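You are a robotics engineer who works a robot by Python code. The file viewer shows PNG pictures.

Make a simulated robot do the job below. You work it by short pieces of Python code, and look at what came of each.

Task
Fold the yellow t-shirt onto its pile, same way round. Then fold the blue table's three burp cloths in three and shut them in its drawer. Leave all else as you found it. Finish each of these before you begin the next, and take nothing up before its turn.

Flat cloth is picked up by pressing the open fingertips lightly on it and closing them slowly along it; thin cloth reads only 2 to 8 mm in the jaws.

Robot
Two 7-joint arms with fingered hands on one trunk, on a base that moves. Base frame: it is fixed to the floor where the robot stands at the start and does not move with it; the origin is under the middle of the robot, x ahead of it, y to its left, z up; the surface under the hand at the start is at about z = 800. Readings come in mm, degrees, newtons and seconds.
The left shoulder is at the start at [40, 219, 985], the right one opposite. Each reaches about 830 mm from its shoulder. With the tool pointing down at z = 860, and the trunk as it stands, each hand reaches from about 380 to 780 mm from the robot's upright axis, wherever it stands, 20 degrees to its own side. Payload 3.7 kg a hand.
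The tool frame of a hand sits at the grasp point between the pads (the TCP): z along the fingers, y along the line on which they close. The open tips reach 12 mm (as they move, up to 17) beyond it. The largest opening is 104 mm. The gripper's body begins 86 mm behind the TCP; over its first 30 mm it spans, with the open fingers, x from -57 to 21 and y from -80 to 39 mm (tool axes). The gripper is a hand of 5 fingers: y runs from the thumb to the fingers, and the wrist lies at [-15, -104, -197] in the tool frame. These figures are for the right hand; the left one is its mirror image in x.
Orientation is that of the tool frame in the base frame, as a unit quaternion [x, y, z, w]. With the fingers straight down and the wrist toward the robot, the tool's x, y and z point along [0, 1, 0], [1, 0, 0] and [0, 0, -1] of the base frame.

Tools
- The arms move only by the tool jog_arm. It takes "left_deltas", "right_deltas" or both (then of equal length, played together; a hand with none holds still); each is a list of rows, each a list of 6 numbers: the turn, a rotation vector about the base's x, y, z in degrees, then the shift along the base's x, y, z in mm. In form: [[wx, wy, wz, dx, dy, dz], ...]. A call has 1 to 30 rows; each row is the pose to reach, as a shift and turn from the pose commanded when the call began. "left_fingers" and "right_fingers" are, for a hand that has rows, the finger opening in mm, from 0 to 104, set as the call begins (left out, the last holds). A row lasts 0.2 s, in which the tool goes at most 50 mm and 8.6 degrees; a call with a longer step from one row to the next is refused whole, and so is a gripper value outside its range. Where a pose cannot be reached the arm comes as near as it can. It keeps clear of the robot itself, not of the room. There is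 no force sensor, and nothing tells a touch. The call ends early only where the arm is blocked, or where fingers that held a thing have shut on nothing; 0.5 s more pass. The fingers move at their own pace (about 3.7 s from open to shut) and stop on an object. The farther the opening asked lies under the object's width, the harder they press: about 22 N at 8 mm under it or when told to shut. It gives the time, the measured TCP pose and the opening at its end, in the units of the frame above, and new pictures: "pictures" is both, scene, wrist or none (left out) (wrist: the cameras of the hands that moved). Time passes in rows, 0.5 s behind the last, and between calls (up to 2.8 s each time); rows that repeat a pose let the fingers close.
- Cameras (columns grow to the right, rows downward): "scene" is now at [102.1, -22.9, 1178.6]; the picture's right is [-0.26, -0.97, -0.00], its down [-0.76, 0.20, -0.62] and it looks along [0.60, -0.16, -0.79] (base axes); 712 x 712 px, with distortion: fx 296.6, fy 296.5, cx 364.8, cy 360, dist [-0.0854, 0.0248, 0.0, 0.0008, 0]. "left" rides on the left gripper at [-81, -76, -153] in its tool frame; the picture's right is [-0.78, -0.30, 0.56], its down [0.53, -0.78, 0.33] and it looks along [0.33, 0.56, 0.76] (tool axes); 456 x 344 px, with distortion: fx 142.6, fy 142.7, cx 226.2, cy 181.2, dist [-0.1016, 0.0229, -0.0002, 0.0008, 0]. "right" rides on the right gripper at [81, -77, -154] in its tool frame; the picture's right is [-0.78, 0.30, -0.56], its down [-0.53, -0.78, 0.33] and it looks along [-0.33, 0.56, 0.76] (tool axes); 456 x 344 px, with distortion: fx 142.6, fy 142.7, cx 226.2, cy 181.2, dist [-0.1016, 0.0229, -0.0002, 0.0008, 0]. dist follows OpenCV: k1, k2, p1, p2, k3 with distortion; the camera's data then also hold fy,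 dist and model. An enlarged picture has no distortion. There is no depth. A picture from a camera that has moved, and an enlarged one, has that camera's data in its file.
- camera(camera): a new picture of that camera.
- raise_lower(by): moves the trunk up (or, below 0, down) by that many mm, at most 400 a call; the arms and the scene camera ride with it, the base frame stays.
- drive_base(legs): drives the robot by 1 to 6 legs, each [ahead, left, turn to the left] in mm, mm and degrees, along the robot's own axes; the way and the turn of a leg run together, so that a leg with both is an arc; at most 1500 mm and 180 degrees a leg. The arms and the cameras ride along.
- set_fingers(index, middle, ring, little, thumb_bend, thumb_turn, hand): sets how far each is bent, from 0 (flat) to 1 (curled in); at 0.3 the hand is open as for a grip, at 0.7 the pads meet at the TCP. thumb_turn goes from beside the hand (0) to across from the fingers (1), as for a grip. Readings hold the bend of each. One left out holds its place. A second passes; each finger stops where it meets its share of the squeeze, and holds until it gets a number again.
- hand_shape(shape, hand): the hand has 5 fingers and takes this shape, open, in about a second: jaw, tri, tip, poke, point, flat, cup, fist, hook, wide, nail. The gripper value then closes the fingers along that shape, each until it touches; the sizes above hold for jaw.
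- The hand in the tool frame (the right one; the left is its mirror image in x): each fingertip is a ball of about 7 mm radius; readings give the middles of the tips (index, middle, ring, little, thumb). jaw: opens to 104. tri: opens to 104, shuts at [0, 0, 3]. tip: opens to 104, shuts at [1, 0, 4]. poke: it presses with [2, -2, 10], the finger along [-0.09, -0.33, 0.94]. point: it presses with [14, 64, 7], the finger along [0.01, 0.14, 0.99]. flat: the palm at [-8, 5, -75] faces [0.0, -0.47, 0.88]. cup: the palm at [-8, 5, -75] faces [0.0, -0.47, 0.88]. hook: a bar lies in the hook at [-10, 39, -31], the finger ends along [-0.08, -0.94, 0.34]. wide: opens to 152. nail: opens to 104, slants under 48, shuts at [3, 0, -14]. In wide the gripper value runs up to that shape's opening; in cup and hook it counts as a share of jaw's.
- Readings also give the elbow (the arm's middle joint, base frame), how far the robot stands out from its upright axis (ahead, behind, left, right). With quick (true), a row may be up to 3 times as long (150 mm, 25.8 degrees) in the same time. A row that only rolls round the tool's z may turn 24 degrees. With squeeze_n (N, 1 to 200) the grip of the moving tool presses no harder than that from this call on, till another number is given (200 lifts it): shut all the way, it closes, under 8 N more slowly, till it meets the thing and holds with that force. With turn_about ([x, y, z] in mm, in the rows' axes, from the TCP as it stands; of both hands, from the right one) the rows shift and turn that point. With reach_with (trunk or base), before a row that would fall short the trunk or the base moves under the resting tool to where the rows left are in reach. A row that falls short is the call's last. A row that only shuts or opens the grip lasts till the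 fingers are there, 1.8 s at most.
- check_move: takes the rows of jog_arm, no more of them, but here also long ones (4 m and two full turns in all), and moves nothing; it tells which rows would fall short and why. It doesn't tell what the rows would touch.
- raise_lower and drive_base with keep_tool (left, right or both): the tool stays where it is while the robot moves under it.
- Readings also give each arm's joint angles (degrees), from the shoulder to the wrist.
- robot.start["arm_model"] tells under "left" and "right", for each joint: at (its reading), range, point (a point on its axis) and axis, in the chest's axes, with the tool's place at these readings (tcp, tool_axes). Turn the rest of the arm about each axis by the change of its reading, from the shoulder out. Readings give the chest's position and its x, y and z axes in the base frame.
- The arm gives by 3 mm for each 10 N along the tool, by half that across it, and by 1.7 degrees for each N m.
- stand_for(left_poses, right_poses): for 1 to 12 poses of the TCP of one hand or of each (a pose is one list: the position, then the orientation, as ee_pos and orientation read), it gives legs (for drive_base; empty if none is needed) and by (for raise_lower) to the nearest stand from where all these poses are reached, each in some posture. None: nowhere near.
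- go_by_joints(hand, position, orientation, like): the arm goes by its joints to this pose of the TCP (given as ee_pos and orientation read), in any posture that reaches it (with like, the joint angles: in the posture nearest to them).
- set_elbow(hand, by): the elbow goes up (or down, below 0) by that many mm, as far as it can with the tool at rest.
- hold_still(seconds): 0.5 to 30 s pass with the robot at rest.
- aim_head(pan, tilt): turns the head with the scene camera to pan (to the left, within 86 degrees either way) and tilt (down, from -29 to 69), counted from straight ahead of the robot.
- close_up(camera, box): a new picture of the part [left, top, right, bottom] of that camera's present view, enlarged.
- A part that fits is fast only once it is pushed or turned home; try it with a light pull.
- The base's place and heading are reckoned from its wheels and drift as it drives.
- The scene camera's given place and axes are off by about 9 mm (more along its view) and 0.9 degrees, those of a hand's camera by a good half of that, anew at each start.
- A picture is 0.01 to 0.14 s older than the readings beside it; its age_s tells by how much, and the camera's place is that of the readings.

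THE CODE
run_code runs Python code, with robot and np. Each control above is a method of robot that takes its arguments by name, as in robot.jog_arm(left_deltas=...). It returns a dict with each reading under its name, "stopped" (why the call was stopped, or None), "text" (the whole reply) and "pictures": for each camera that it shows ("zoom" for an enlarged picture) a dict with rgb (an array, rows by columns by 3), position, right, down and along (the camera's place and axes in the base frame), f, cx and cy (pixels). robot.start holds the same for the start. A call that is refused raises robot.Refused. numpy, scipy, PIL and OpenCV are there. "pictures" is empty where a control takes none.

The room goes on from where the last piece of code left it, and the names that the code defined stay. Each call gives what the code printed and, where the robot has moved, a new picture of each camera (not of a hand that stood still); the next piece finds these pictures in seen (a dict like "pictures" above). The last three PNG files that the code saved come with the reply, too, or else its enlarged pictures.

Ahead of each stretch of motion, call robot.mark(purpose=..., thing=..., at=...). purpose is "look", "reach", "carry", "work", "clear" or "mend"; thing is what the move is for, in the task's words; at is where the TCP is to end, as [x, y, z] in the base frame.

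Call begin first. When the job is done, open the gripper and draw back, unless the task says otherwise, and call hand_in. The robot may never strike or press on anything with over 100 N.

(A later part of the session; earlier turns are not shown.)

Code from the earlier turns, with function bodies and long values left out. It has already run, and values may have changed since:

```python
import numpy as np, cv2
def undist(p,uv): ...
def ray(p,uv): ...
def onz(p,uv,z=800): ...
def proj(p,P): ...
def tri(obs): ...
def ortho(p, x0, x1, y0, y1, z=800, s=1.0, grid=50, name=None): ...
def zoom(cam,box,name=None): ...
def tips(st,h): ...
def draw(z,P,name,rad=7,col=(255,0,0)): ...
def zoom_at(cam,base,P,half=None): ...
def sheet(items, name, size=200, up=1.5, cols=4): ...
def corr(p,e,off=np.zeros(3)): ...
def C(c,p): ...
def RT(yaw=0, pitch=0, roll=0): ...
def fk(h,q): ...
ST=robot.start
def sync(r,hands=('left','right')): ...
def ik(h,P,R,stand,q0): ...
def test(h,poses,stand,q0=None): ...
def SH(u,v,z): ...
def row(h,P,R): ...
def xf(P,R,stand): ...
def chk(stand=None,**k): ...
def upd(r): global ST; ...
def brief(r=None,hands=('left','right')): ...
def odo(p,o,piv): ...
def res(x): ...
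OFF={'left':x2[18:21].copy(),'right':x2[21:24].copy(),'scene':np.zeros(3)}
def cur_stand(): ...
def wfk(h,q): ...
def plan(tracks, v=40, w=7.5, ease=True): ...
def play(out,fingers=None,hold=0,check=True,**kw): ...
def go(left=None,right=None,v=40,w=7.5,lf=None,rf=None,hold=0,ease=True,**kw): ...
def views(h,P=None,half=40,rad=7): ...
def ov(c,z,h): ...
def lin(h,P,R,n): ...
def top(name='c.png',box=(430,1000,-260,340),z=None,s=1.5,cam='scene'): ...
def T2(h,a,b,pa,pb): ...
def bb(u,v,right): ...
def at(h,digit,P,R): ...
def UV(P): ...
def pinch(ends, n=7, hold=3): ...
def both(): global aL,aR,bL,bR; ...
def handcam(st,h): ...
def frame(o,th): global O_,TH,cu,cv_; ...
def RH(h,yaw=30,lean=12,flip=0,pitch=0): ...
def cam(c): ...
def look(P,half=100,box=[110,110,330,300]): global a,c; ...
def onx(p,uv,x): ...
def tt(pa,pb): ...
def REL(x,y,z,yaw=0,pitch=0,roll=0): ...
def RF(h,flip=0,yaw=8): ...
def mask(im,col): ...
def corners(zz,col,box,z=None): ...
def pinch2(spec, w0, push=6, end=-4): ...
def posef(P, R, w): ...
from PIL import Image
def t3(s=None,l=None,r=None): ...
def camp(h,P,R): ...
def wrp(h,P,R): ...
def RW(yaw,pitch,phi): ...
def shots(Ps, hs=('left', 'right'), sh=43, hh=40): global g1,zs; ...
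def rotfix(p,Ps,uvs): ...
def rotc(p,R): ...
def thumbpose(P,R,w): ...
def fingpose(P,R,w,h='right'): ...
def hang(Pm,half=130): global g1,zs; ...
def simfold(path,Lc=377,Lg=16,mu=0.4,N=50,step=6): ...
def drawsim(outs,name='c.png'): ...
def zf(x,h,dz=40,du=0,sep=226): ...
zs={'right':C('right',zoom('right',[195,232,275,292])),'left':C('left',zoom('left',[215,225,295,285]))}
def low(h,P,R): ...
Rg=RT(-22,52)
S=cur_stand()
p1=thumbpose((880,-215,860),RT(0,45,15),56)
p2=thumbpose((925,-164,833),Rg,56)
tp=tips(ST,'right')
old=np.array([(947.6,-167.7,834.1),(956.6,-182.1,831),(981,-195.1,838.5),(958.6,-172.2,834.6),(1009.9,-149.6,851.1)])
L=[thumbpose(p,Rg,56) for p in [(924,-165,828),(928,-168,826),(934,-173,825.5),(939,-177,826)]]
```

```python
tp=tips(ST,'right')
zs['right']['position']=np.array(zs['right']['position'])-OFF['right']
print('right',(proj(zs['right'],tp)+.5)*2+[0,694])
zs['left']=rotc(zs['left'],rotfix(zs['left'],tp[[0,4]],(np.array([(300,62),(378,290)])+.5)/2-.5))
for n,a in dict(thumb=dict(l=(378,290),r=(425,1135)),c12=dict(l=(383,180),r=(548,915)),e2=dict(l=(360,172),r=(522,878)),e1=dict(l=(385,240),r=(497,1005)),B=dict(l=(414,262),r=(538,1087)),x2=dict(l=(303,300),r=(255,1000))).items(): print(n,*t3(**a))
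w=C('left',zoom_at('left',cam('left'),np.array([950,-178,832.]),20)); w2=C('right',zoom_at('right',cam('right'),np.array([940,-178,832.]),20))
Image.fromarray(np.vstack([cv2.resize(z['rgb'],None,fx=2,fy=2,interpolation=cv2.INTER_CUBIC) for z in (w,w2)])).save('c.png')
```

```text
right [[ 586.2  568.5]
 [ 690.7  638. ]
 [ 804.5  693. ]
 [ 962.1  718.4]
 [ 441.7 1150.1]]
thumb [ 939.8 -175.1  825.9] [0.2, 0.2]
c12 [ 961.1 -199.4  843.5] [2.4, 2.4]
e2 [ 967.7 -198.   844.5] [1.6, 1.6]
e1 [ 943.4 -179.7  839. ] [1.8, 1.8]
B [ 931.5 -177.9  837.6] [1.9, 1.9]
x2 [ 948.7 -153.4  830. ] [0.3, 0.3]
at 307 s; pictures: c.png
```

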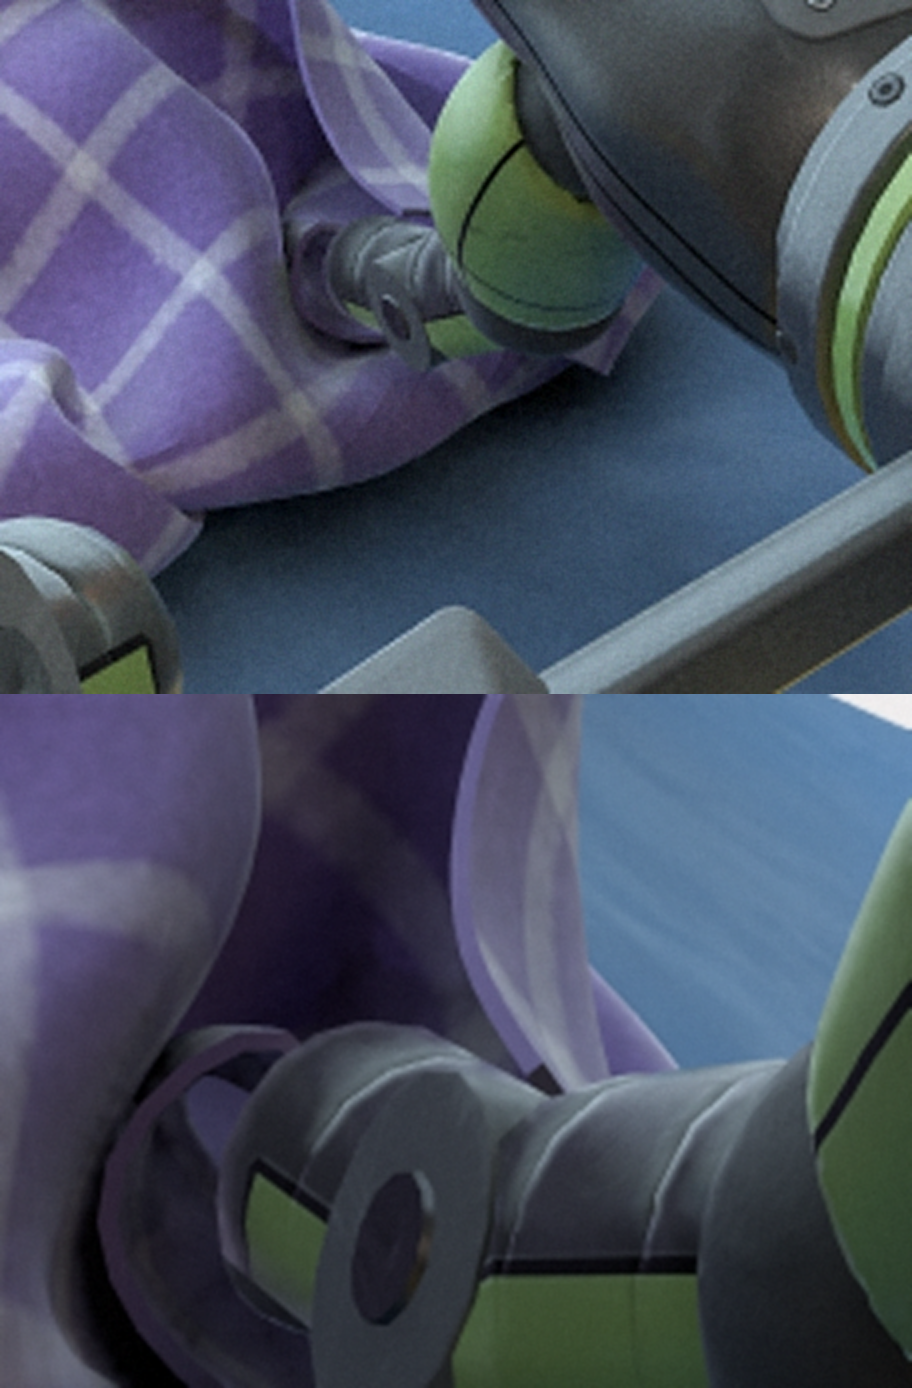

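```python
Tp=[(937,-182,826),(937,-187,828),(939,-190,831),(941,-191.5,834),(942,-192,836),(943,-192.5,837),(944,-193,838),(945,-193,839),(945,-193,840),(946,-193,840),(946,-193,841)]
Wd=[55,52,47,41,36,30,24,19,13,7,0]
play({'right':[thumbpose(p,Rg,w_) for p,w_ in zip(Tp,Wd)]},{'right':0},hold=3)
brief(hands=['right']); print(ST['right_fingertips'])
robot.mark(purpose='work',thing='purple burp cloth',at=[945,-205,890])
go(right=[((945,-205,890),RT(-16,49))],v=18)
print(ST['right_fingertips'])
shots(np.array([950,-200,875.]),sh=45,hh=50)
```

```text
t 309.5 base [243.0, -148.2, 3.1] chest [246.6, -144.8, 1133.3]
right [ 948.8 -195.3  847.6] d [ 0.5 -1.4 -0.3] w 0.0 q [ 45.  -1. -54.  56. -56. -68.  92.] elb [ 526. -330.  917.]
[[6.7, 2.0, 3.9], [-10.9, 2.9, 5.7], [-27.7, -0.3, -0.2], [-43.4, 1.9, -12.0], [-1.3, -4.4, 2.0]]
[[4.8, 2.1, 4.0], [-13.4, 1.4, 4.8], [-27.7, -0.3, -0.2], [-43.4, 1.9, -12.0], [-2.5, -3.2, 3.6]]
at 311 s; pictures: scene, right, a.png, b.png
```

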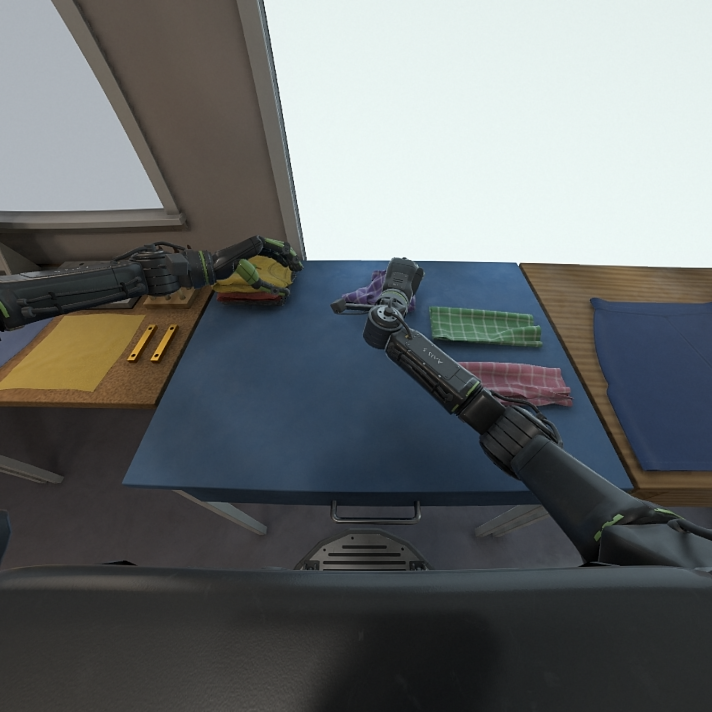

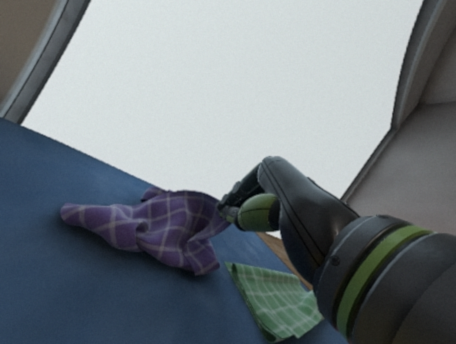

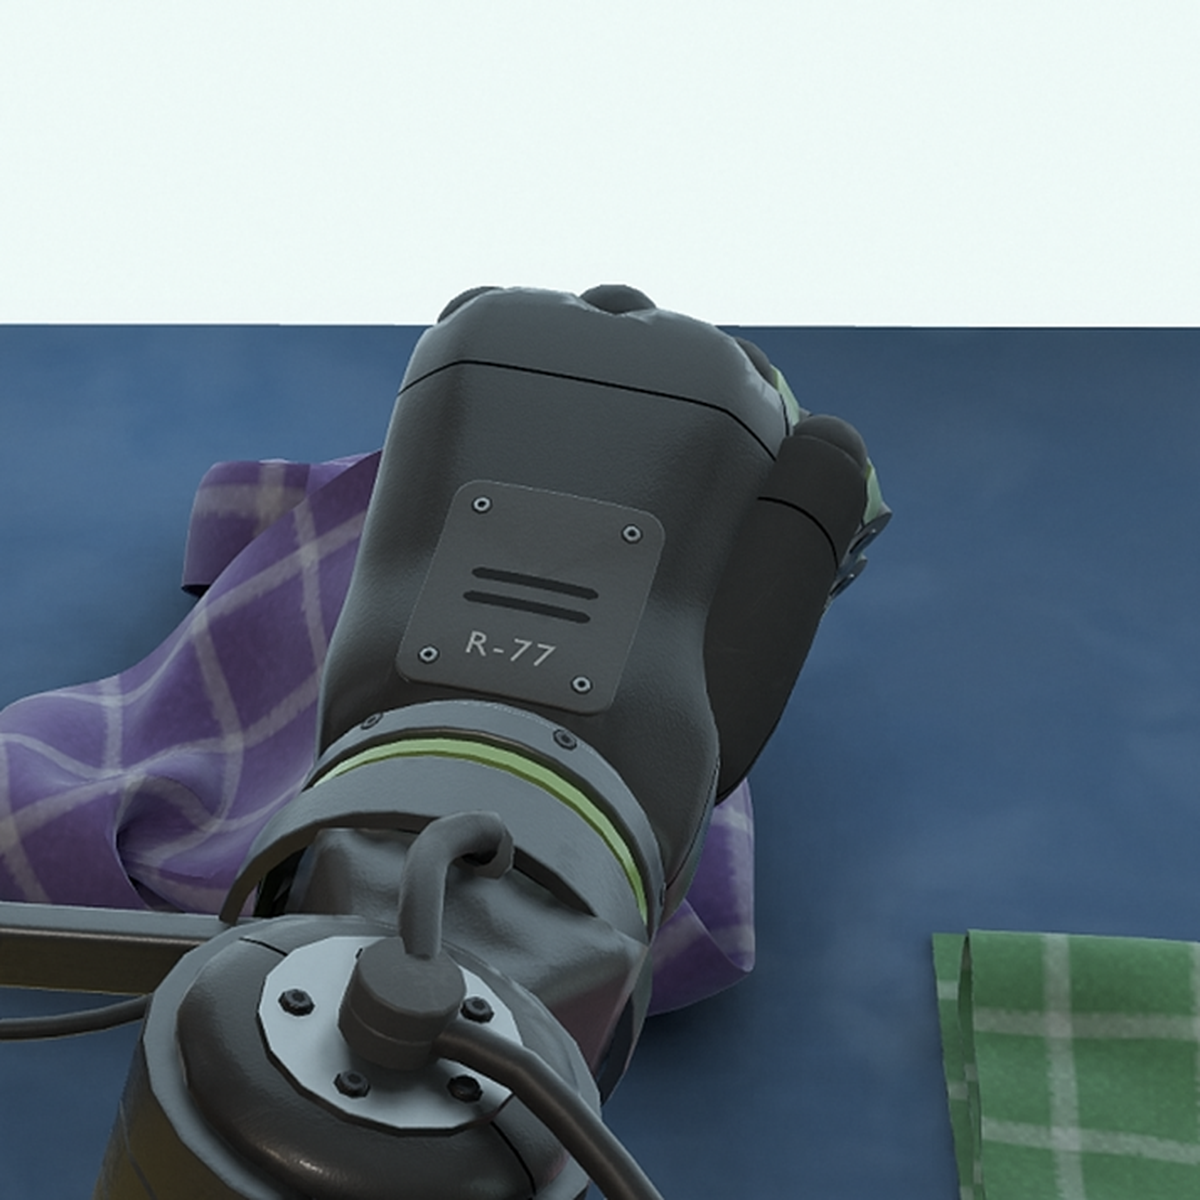

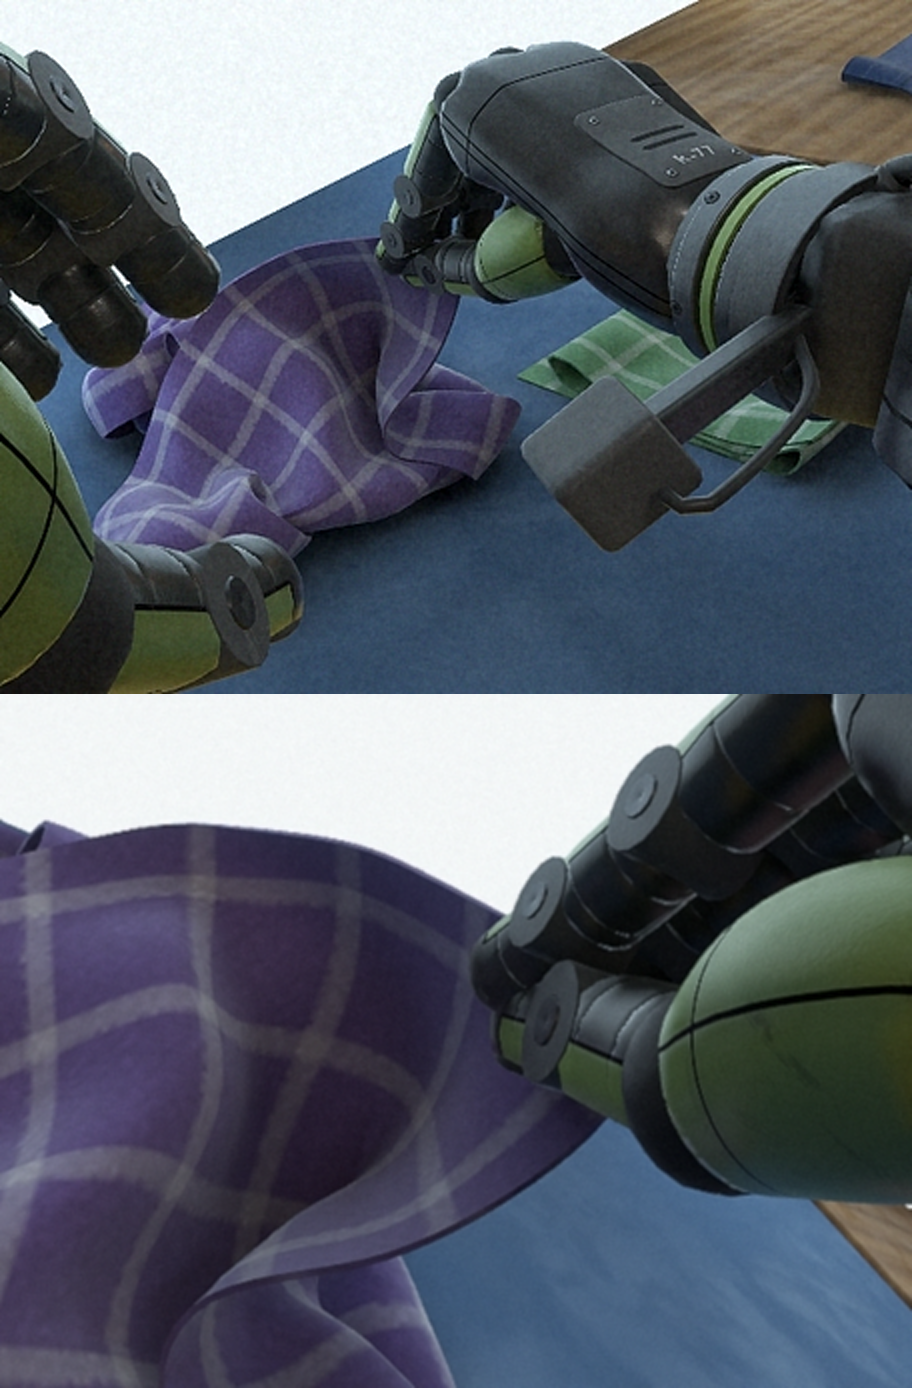

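```python
robot.mark(purpose='work',thing='purple burp cloth',at=[885,-195,1275])
go(right=[((945,-190,1040),RT(-4,43,3)),((885,-195,1275),RT(8,38,8))],left=[((790,30,1020),RT(-25,30,-42)),((770,30,1070),RT(-22,28,-48))],v=30)
brief(); print(ST['right_fingertips'])
hang(np.array([885,-180,1050.]),135)
```

```text
t 314.2 base [243.0, -148.2, 3.1] chest [246.6, -145.4, 1132.9]
left [ 770.4   30.1 1070.4] d [0.4 0.1 0.4] w 37.6 q [ 116.   58. -127.   94.   17.   31.  120.] elb [ 427.  342. 1204.]
right [ 885.6 -195.6 1274.9] d [ 0.6 -0.6 -0.1] w 0.0 q [ 84.  12. -29.  88.  24. -85.  31.] elb [ 611. -403. 1117.]
[[4.8, 2.1, 4.0], [-13.4, 1.9, 4.8], [-27.7, -0.3, -0.2], [-43.4, 1.9, -12.0], [-2.5, -3.2, 3.6]]
at 315 s; pictures: scene, right, left, a.png
```

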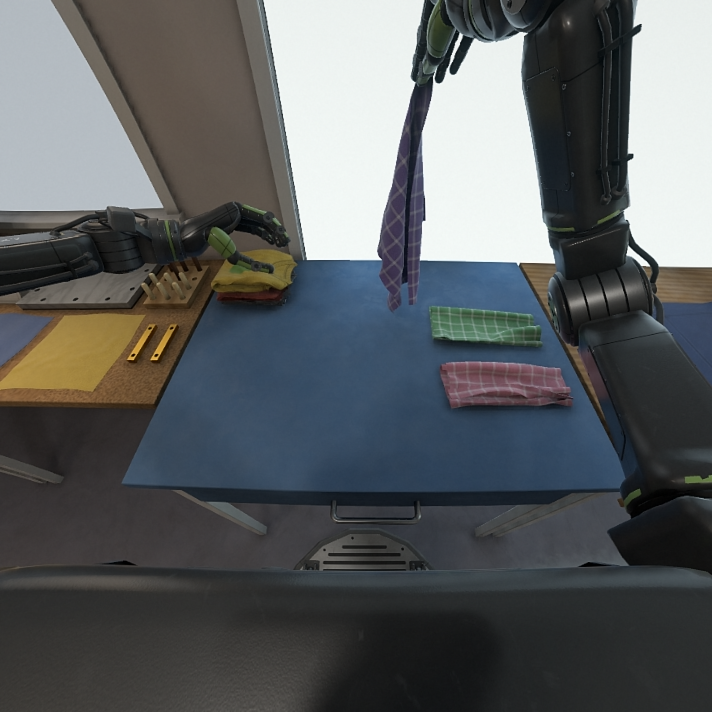

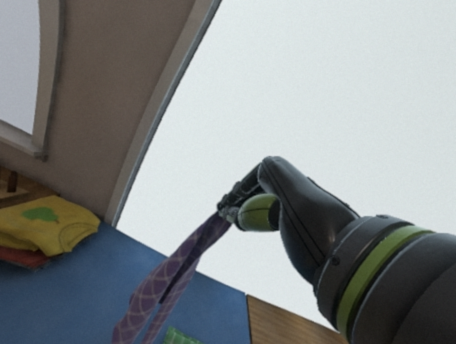

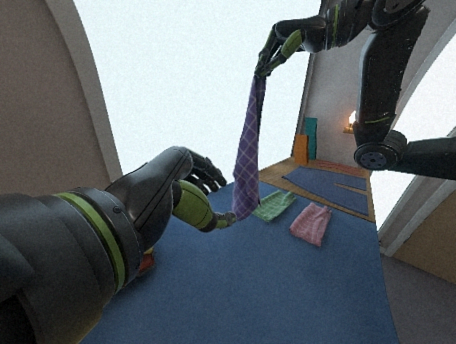

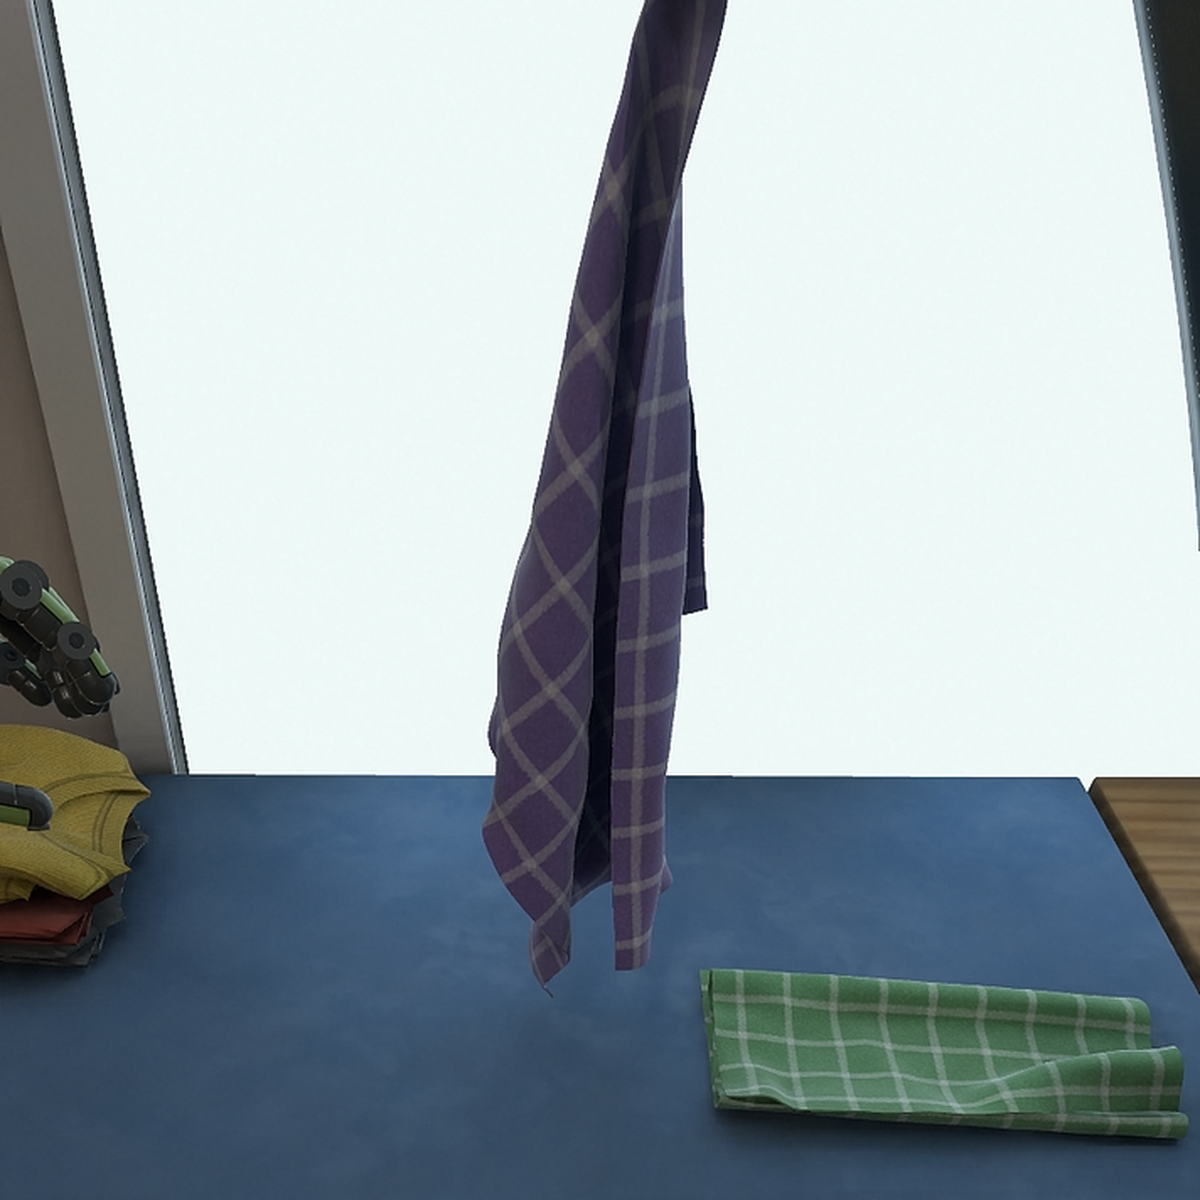

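```python
hang(np.array([895,-190,1040.]),70)
zs={'left':C('left',zoom('left',[185,115,315,213])),'right':C('right',zoom('right',[100,215,270,344]))}
Image.fromarray(np.vstack([cv2.resize(zs[h]['rgb'],None,fx=2,fy=2,interpolation=cv2.INTER_CUBIC) for h in ('left','right')])).save('b.png')
print(ST["right joints allow a turn about the tool's z of"])
```

```text
[110.0, -100.0]
at 319 s; pictures: a.png, b.png
```

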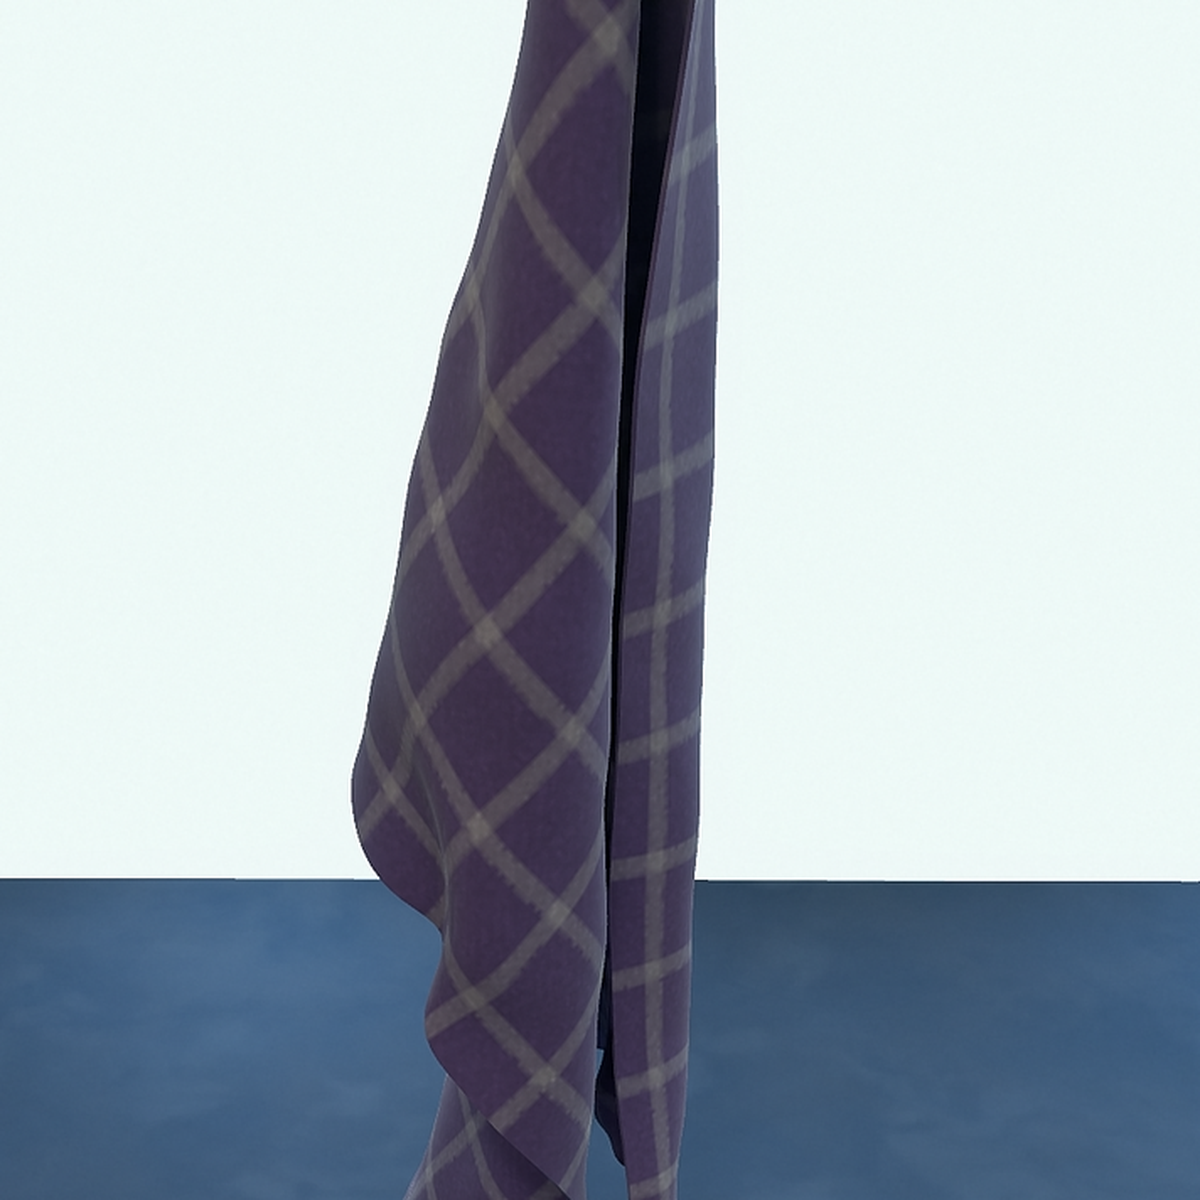

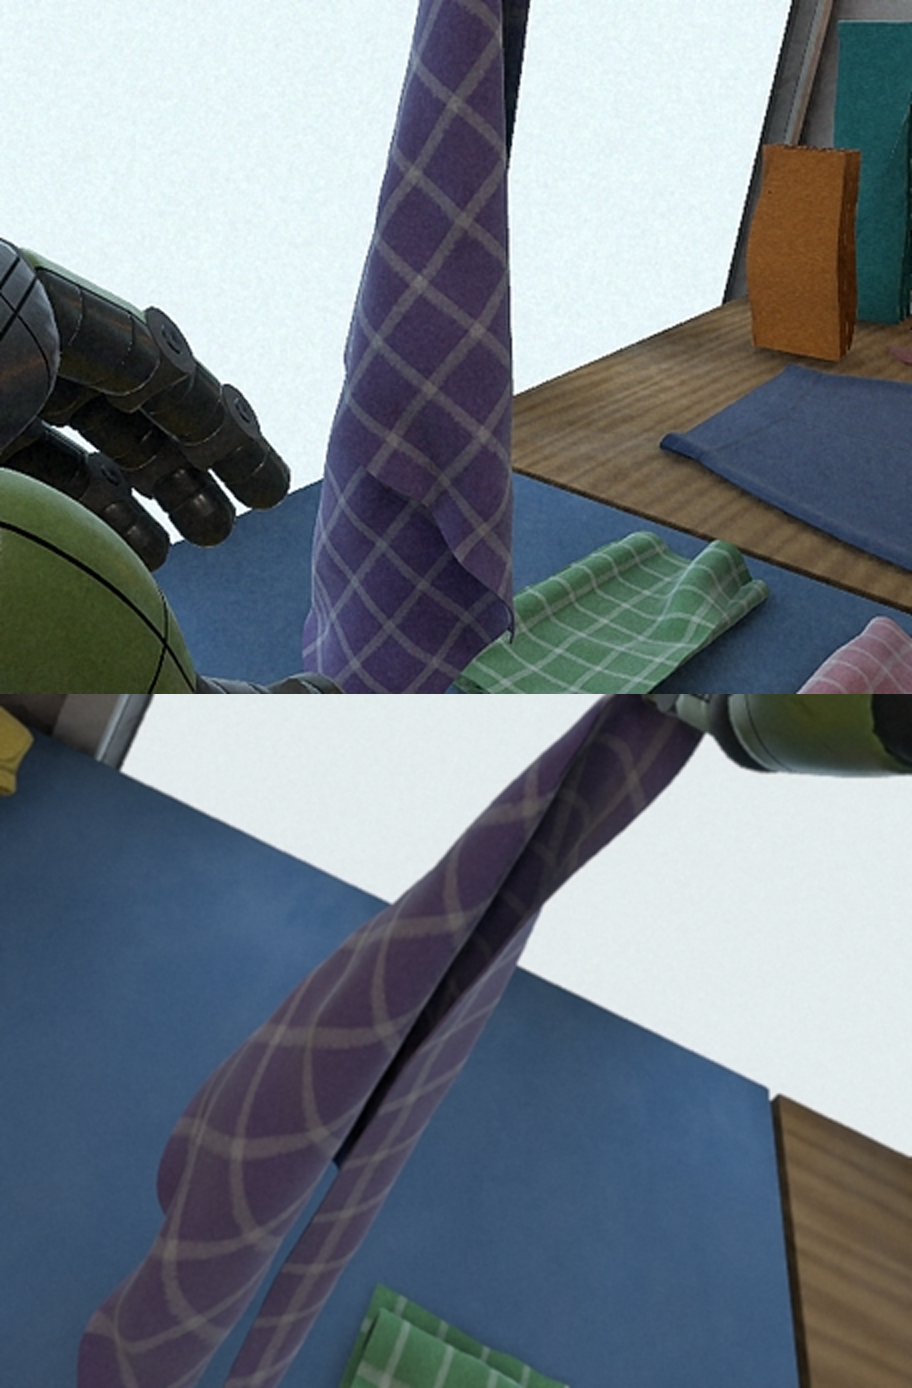

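```python
S=cur_stand()
for pit in (15,35):
    print(pit); test('right',[((860,-195,1275),RT(35,38,8)),((820,-190,1275),RT(65,(38+pit)/2,8)),((780,-185,1275),RT(95,pit,8)),((750,-180,1275),RT(125,pit,8)),((730,-180,1275),RT(150,pit,8))],S)
test('right',[((860,-195,1275),RW(8,40,30)),((820,-190,1275),RW(8,40,60)),((790,-185,1275),RW(8,40,100)),((780,-180,1275),RW(8,40,130)),((780,-180,1275),RW(8,40,160))],S)
```

```text
15
right [ 860 -195 1275] [ 89.  29. -39.  84.  69. -65.  15.] err 0.0 elbow [ 588. -488. 1143.]
right [ 820 -190 1275] [100.  24. -45.  57. 104. -81. -20.] err 0.0 elbow [ 592. -461. 1198.]
right [ 780 -185 1275] [ 117.    3.  -46.    8.  107. -113.  -57.] err 5.1 elbow [ 574. -347. 1289.]
right [ 750 -180 1275] [ 119.    9.  -97.   27.  164. -115.  -72.] err 46.7 elbow [ 575. -377. 1288.]
right [ 730 -180 1275] [ 120.   13.  -95.   45.  164. -115.  -82.] err 96.2 elbow [ 573. -398. 1288.]
35
right [ 860 -195 1275] [ 89.  29. -39.  84.  69. -65.  15.] err 0.0 elbow [ 588. -488. 1143.]
right [ 820 -190 1275] [ 91.  26. -35.  66. 102. -75. -20.] err 0.0 elbow [ 594. -474. 1154.]
right [ 780 -185 1275] [ 100.   15.  -37.   36.  121. -100.  -47.] err 0.0 elbow [ 602. -415. 1205.]
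right [ 750 -180 1275] [ 109.   11.  -77.   24.  164. -115.  -66.] err 38.7 elbow [ 595. -385. 1242.]
right [ 730 -180 1275] [ 103.   14.  -68.   44.  164. -115.  -65.] err 100.9 elbow [ 602. -401. 1214.]
right [ 860 -195 1275] [ 98.  30. -54.  90.  54. -69.  15.] err 0.0 elbow [ 584. -489. 1184.]
right [ 820 -190 1275] [105.  33. -59.  87.  81. -67. -19.] err 0.0 elbow [ 568. -506. 1213.]
right [ 790 -185 1275] [113.  27. -65.  72. 106. -83. -63.] err 0.0 elbow [ 567. -475. 1257.]
right [ 780 -180 1275] [122.  18. -76.  56. 117. -97. -93.] err 0.0 elbow [ 559. -427. 1301.]
right [ 780 -180 1275] [ 128.    7.  -88.   40.  120. -111. -125.] err 0.0 elbow [ 547. -363. 1331.]
at 319 s; pictures: none, as the robot has not moved
```

```python
S=cur_stand()
Wp=[((840,-200,1275),RW(20,39,48)),((790,-205,1270),RW(25,40,105))]
test('right',Wp,S)
robot.mark(purpose='work',thing='purple burp cloth',at=[790,-205,1270])
go(right=Wp,v=25,w=7)
brief(); print(ST['right_fingertips'])
```

```text
right [ 840 -200 1275] [ 95.  30. -44.  82.  80. -70. -25.] err 0.0 elbow [ 585. -490. 1173.]
right [ 790 -205 1270] [112.  26. -62.  60. 116. -94. -89.] err 0.0 elbow [ 572. -467. 1252.]
t 323.1 base [243.0, -148.2, 3.1] chest [246.4, -145.6, 1133.4]
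left [ 770.2   30.1 1070. ] d [0.2 0.1 0. ] w 37.6 q [ 116.   58. -127.   94.   17.   31.  120.] elb [ 427.  342. 1203.]
right [ 790.7 -205.8 1270.7] d [ 0.7 -0.8  0.7] w 0.0 q [ 102.   18.  -36.   60.   95. -106.  -86.] elb [ 596. -431. 1214.]
[[4.8, 2.1, 4.0], [-13.3, 2.8, 6.4], [-27.7, -0.3, -0.2], [-43.4, 1.9, -12.0], [-2.7, -2.1, 2.5]]
at 323 s; pictures: scene, right
```

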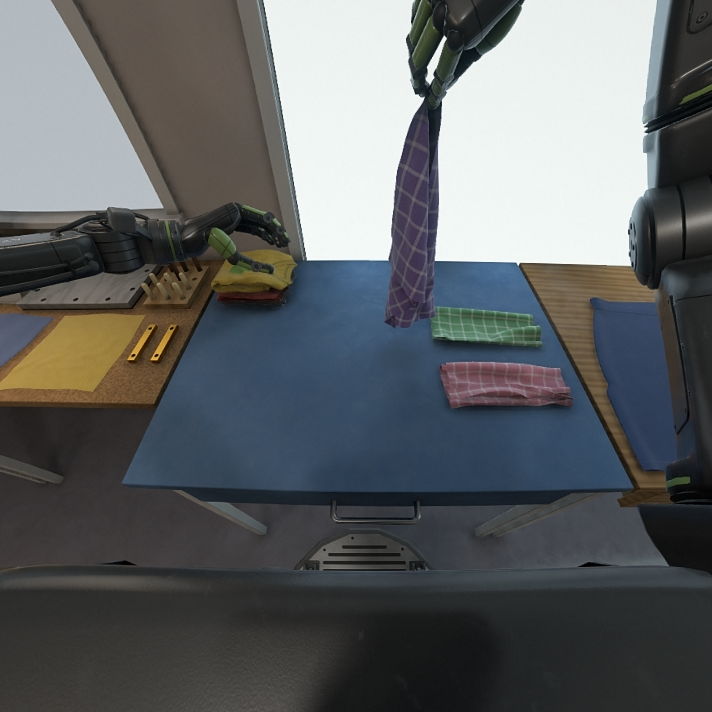

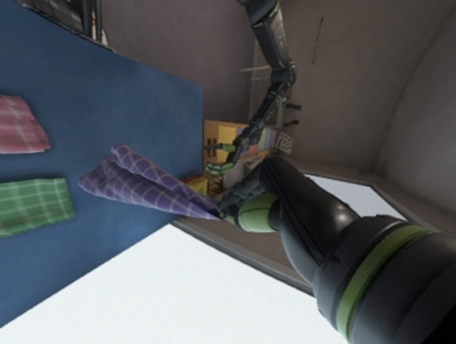

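```python
hang(np.array([795,-195,1060.]),125)
b=cam('left'); zs={'left':C('left',zoom_at('left',b,np.array([795,-195,1060.]),100))}
b=cam('right'); zs['right']=C('right',zoom_at('right',b,np.array([795,-195,1060.]),70))
Image.fromarray(np.vstack([cv2.resize(zs[h]['rgb'],None,fx=2,fy=2,interpolation=cv2.INTER_CUBIC) for h in ('left','right')])).save('b.png')
```

```text
at 325 s; pictures: a.png, b.png
```

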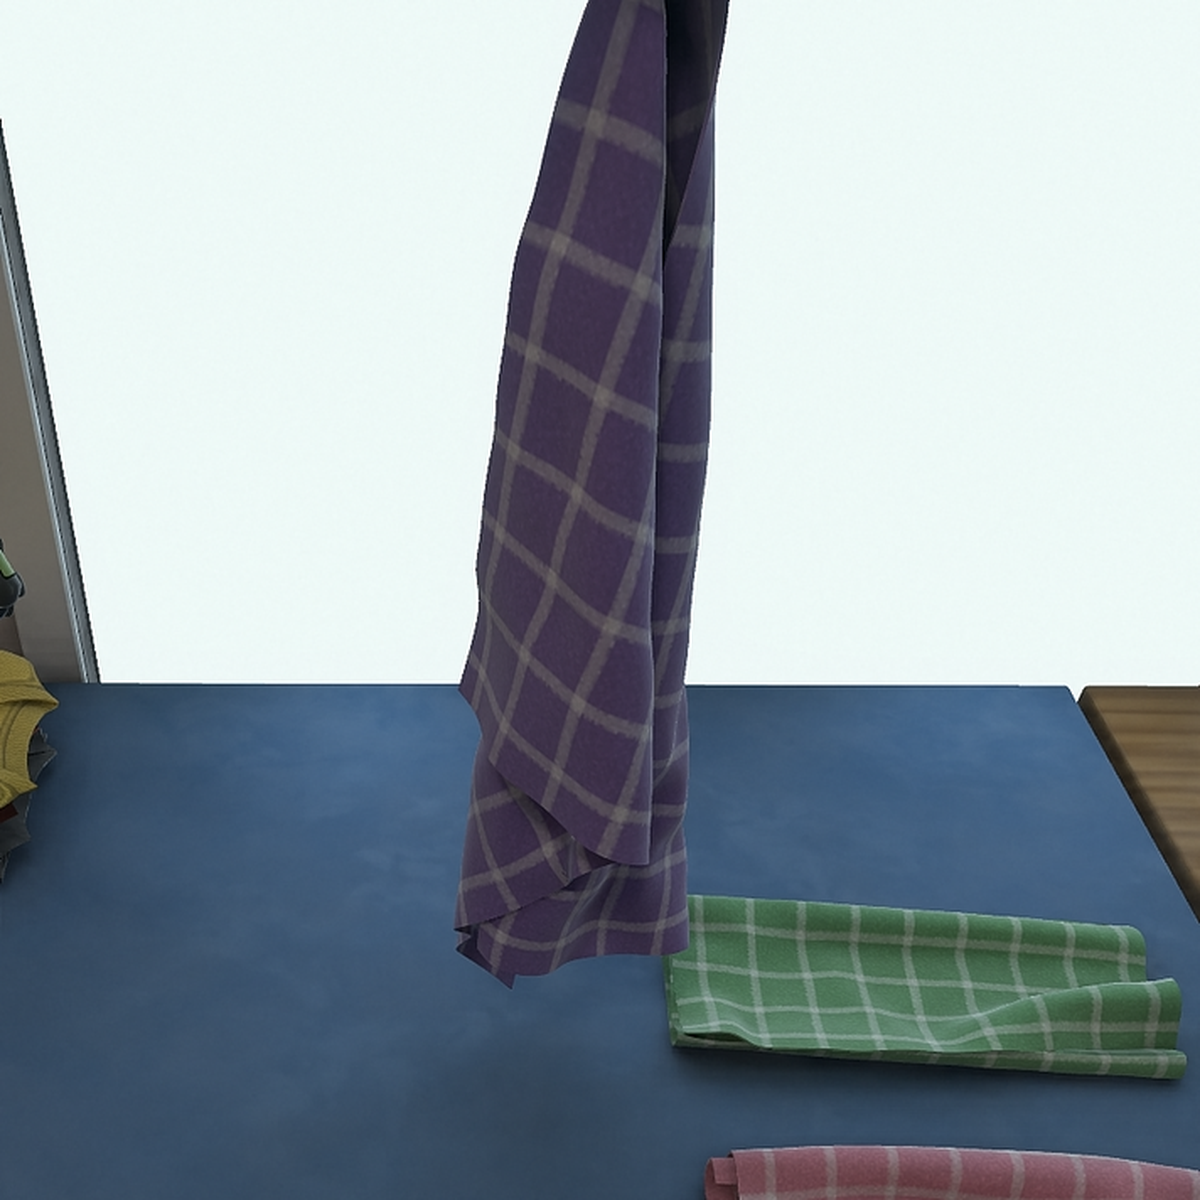

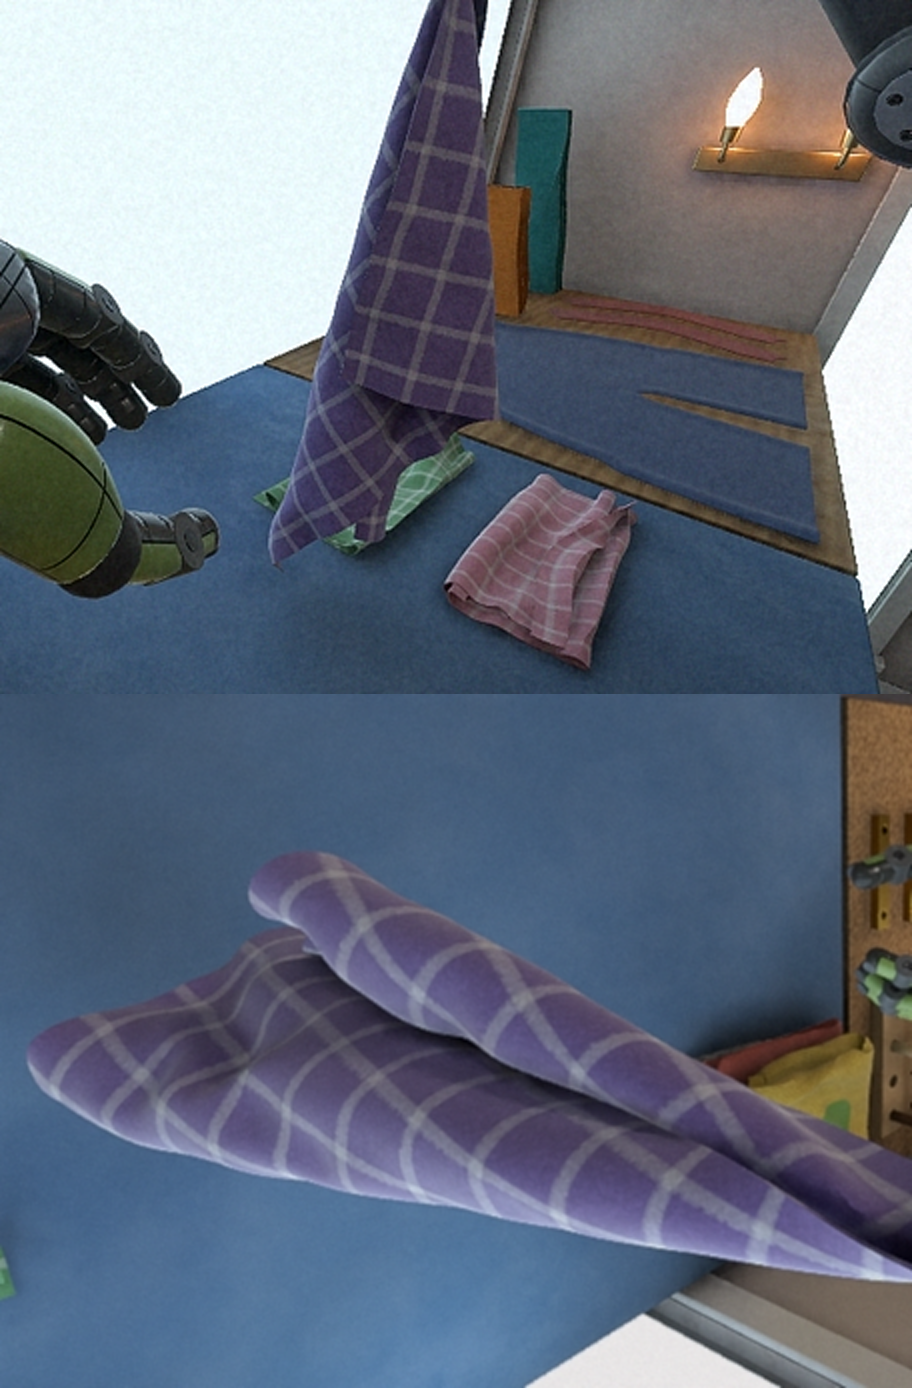

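```python
Pm=np.array([770,-160,1010.])
hang(Pm,50)
b=cam('left'); zs={'left':C('left',zoom_at('left',b,Pm,42))}
b=cam('right'); zs['right']=C('right',zoom_at('right',b,Pm,45))
Image.fromarray(np.vstack([cv2.resize(zs[h]['rgb'],None,fx=2,fy=2,interpolation=cv2.INTER_CUBIC) for h in ('left','right')])).save('b.png')
print(zs['left']['position'],zs['right']['position'])
```

```text
[ 647.2  142.9 1172.2] [ 699.9 -344.8 1349. ]
at 325 s; pictures: a.png, b.png
```

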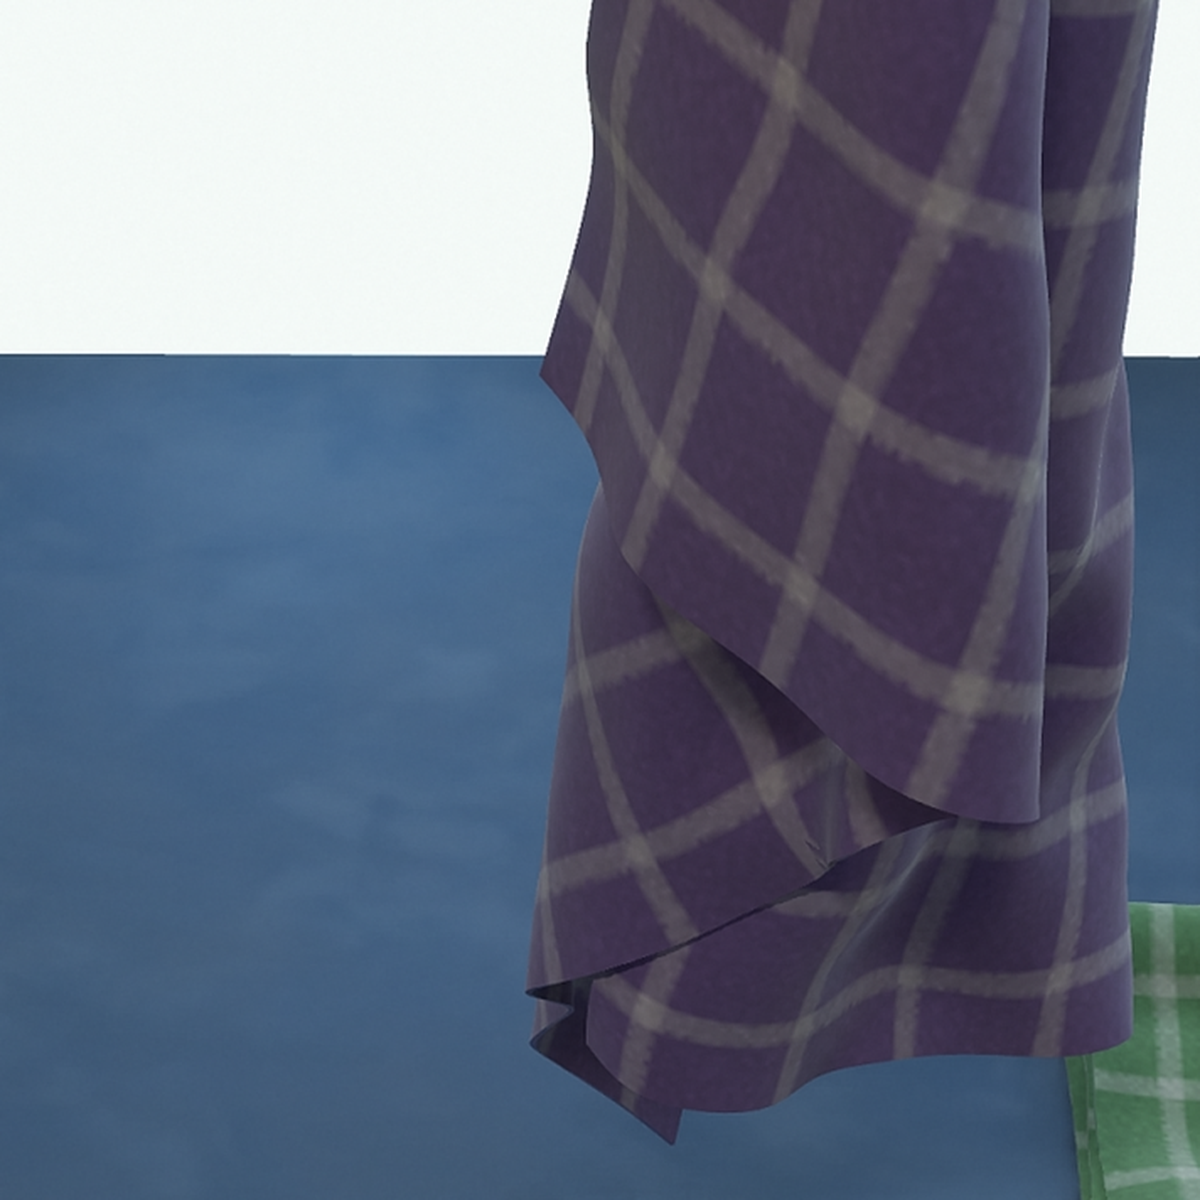

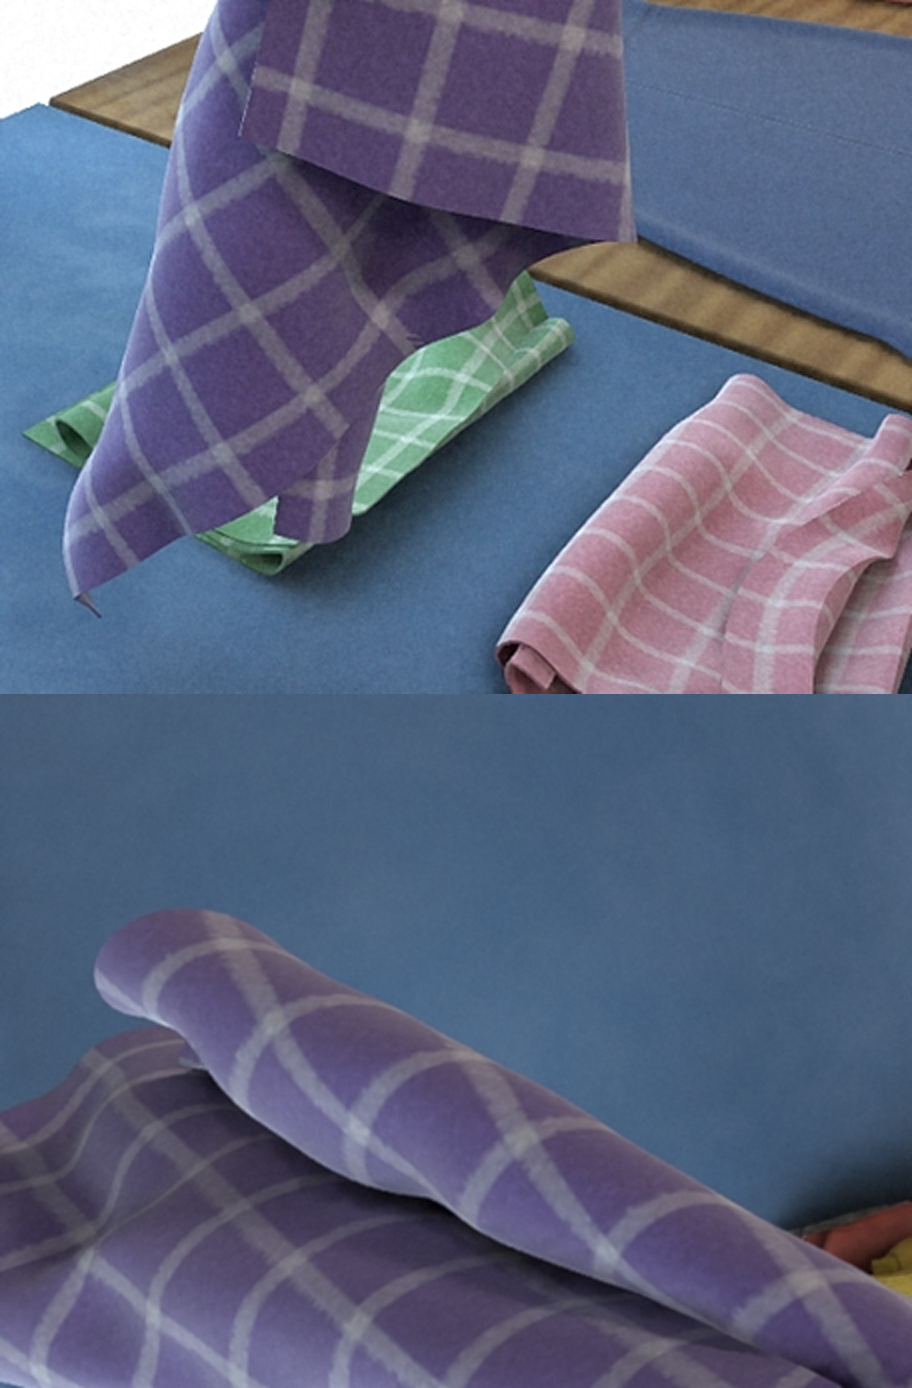

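```python
pts=dict(A=dict(s=(540,374),l=(239,135)),c11=dict(s=(600,325),l=(300,95)),c21=dict(s=(660,465),l=(418,130)),c31=dict(s=(797,587),l=(533,160)),c41=dict(s=(968,692),l=(620,172)),
 c22=dict(s=(713,282),l=(448,8)),c32=dict(s=(855,410),l=(572,37)),e1=dict(s=(570,283),l=(252,80)),
 i1=dict(s=(637,858),l=(222,452)),i2=dict(s=(770,787),l=(307,397)),i3=dict(s=(683,640),l=(247,312)),i4=dict(s=(580,680),l=(168,352)),i5=dict(s=(545,882),l=(145,492)),ibot=dict(s=(527,992),l=(76,598)))
for n,a in pts.items(): print(n,*t3(**a))
```

```text
A [ 810.4 -153.7 1033.1] [5.1, 5.1]
c11 [ 801.3 -161.8 1045.9] [3.8, 3.8]
c21 [ 774.7 -170.9 1042. ] [5.0, 5.0]
c31 [ 754.9 -190.5 1036.1] [4.7, 4.7]
c41 [ 742.3 -214.8 1029.7] [5.5, 5.5]
c22 [ 775.9 -175.6 1070.5] [5.0, 5.0]
c32 [ 754.6 -194.8 1065.4] [5.1, 5.1]
e1 [ 811.6 -157.2 1047. ] [4.4, 4.4]
i1 [ 813.8 -175.8  931.9] [1.7, 1.7]
i2 [ 803.4 -195.4  952. ] [2.3, 2.3]
i3 [ 816.  -179.8  975.8] [1.0, 1.0]
i4 [ 828.  -164.3  960.8] [3.4, 3.4]
i5 [ 826.7 -160.9  916.2] [3.0, 3.0]
ibot [ 845.  -159.1  869.5] [0.7, 0.7]
at 325 s; pictures: none, as the robot has not moved
```

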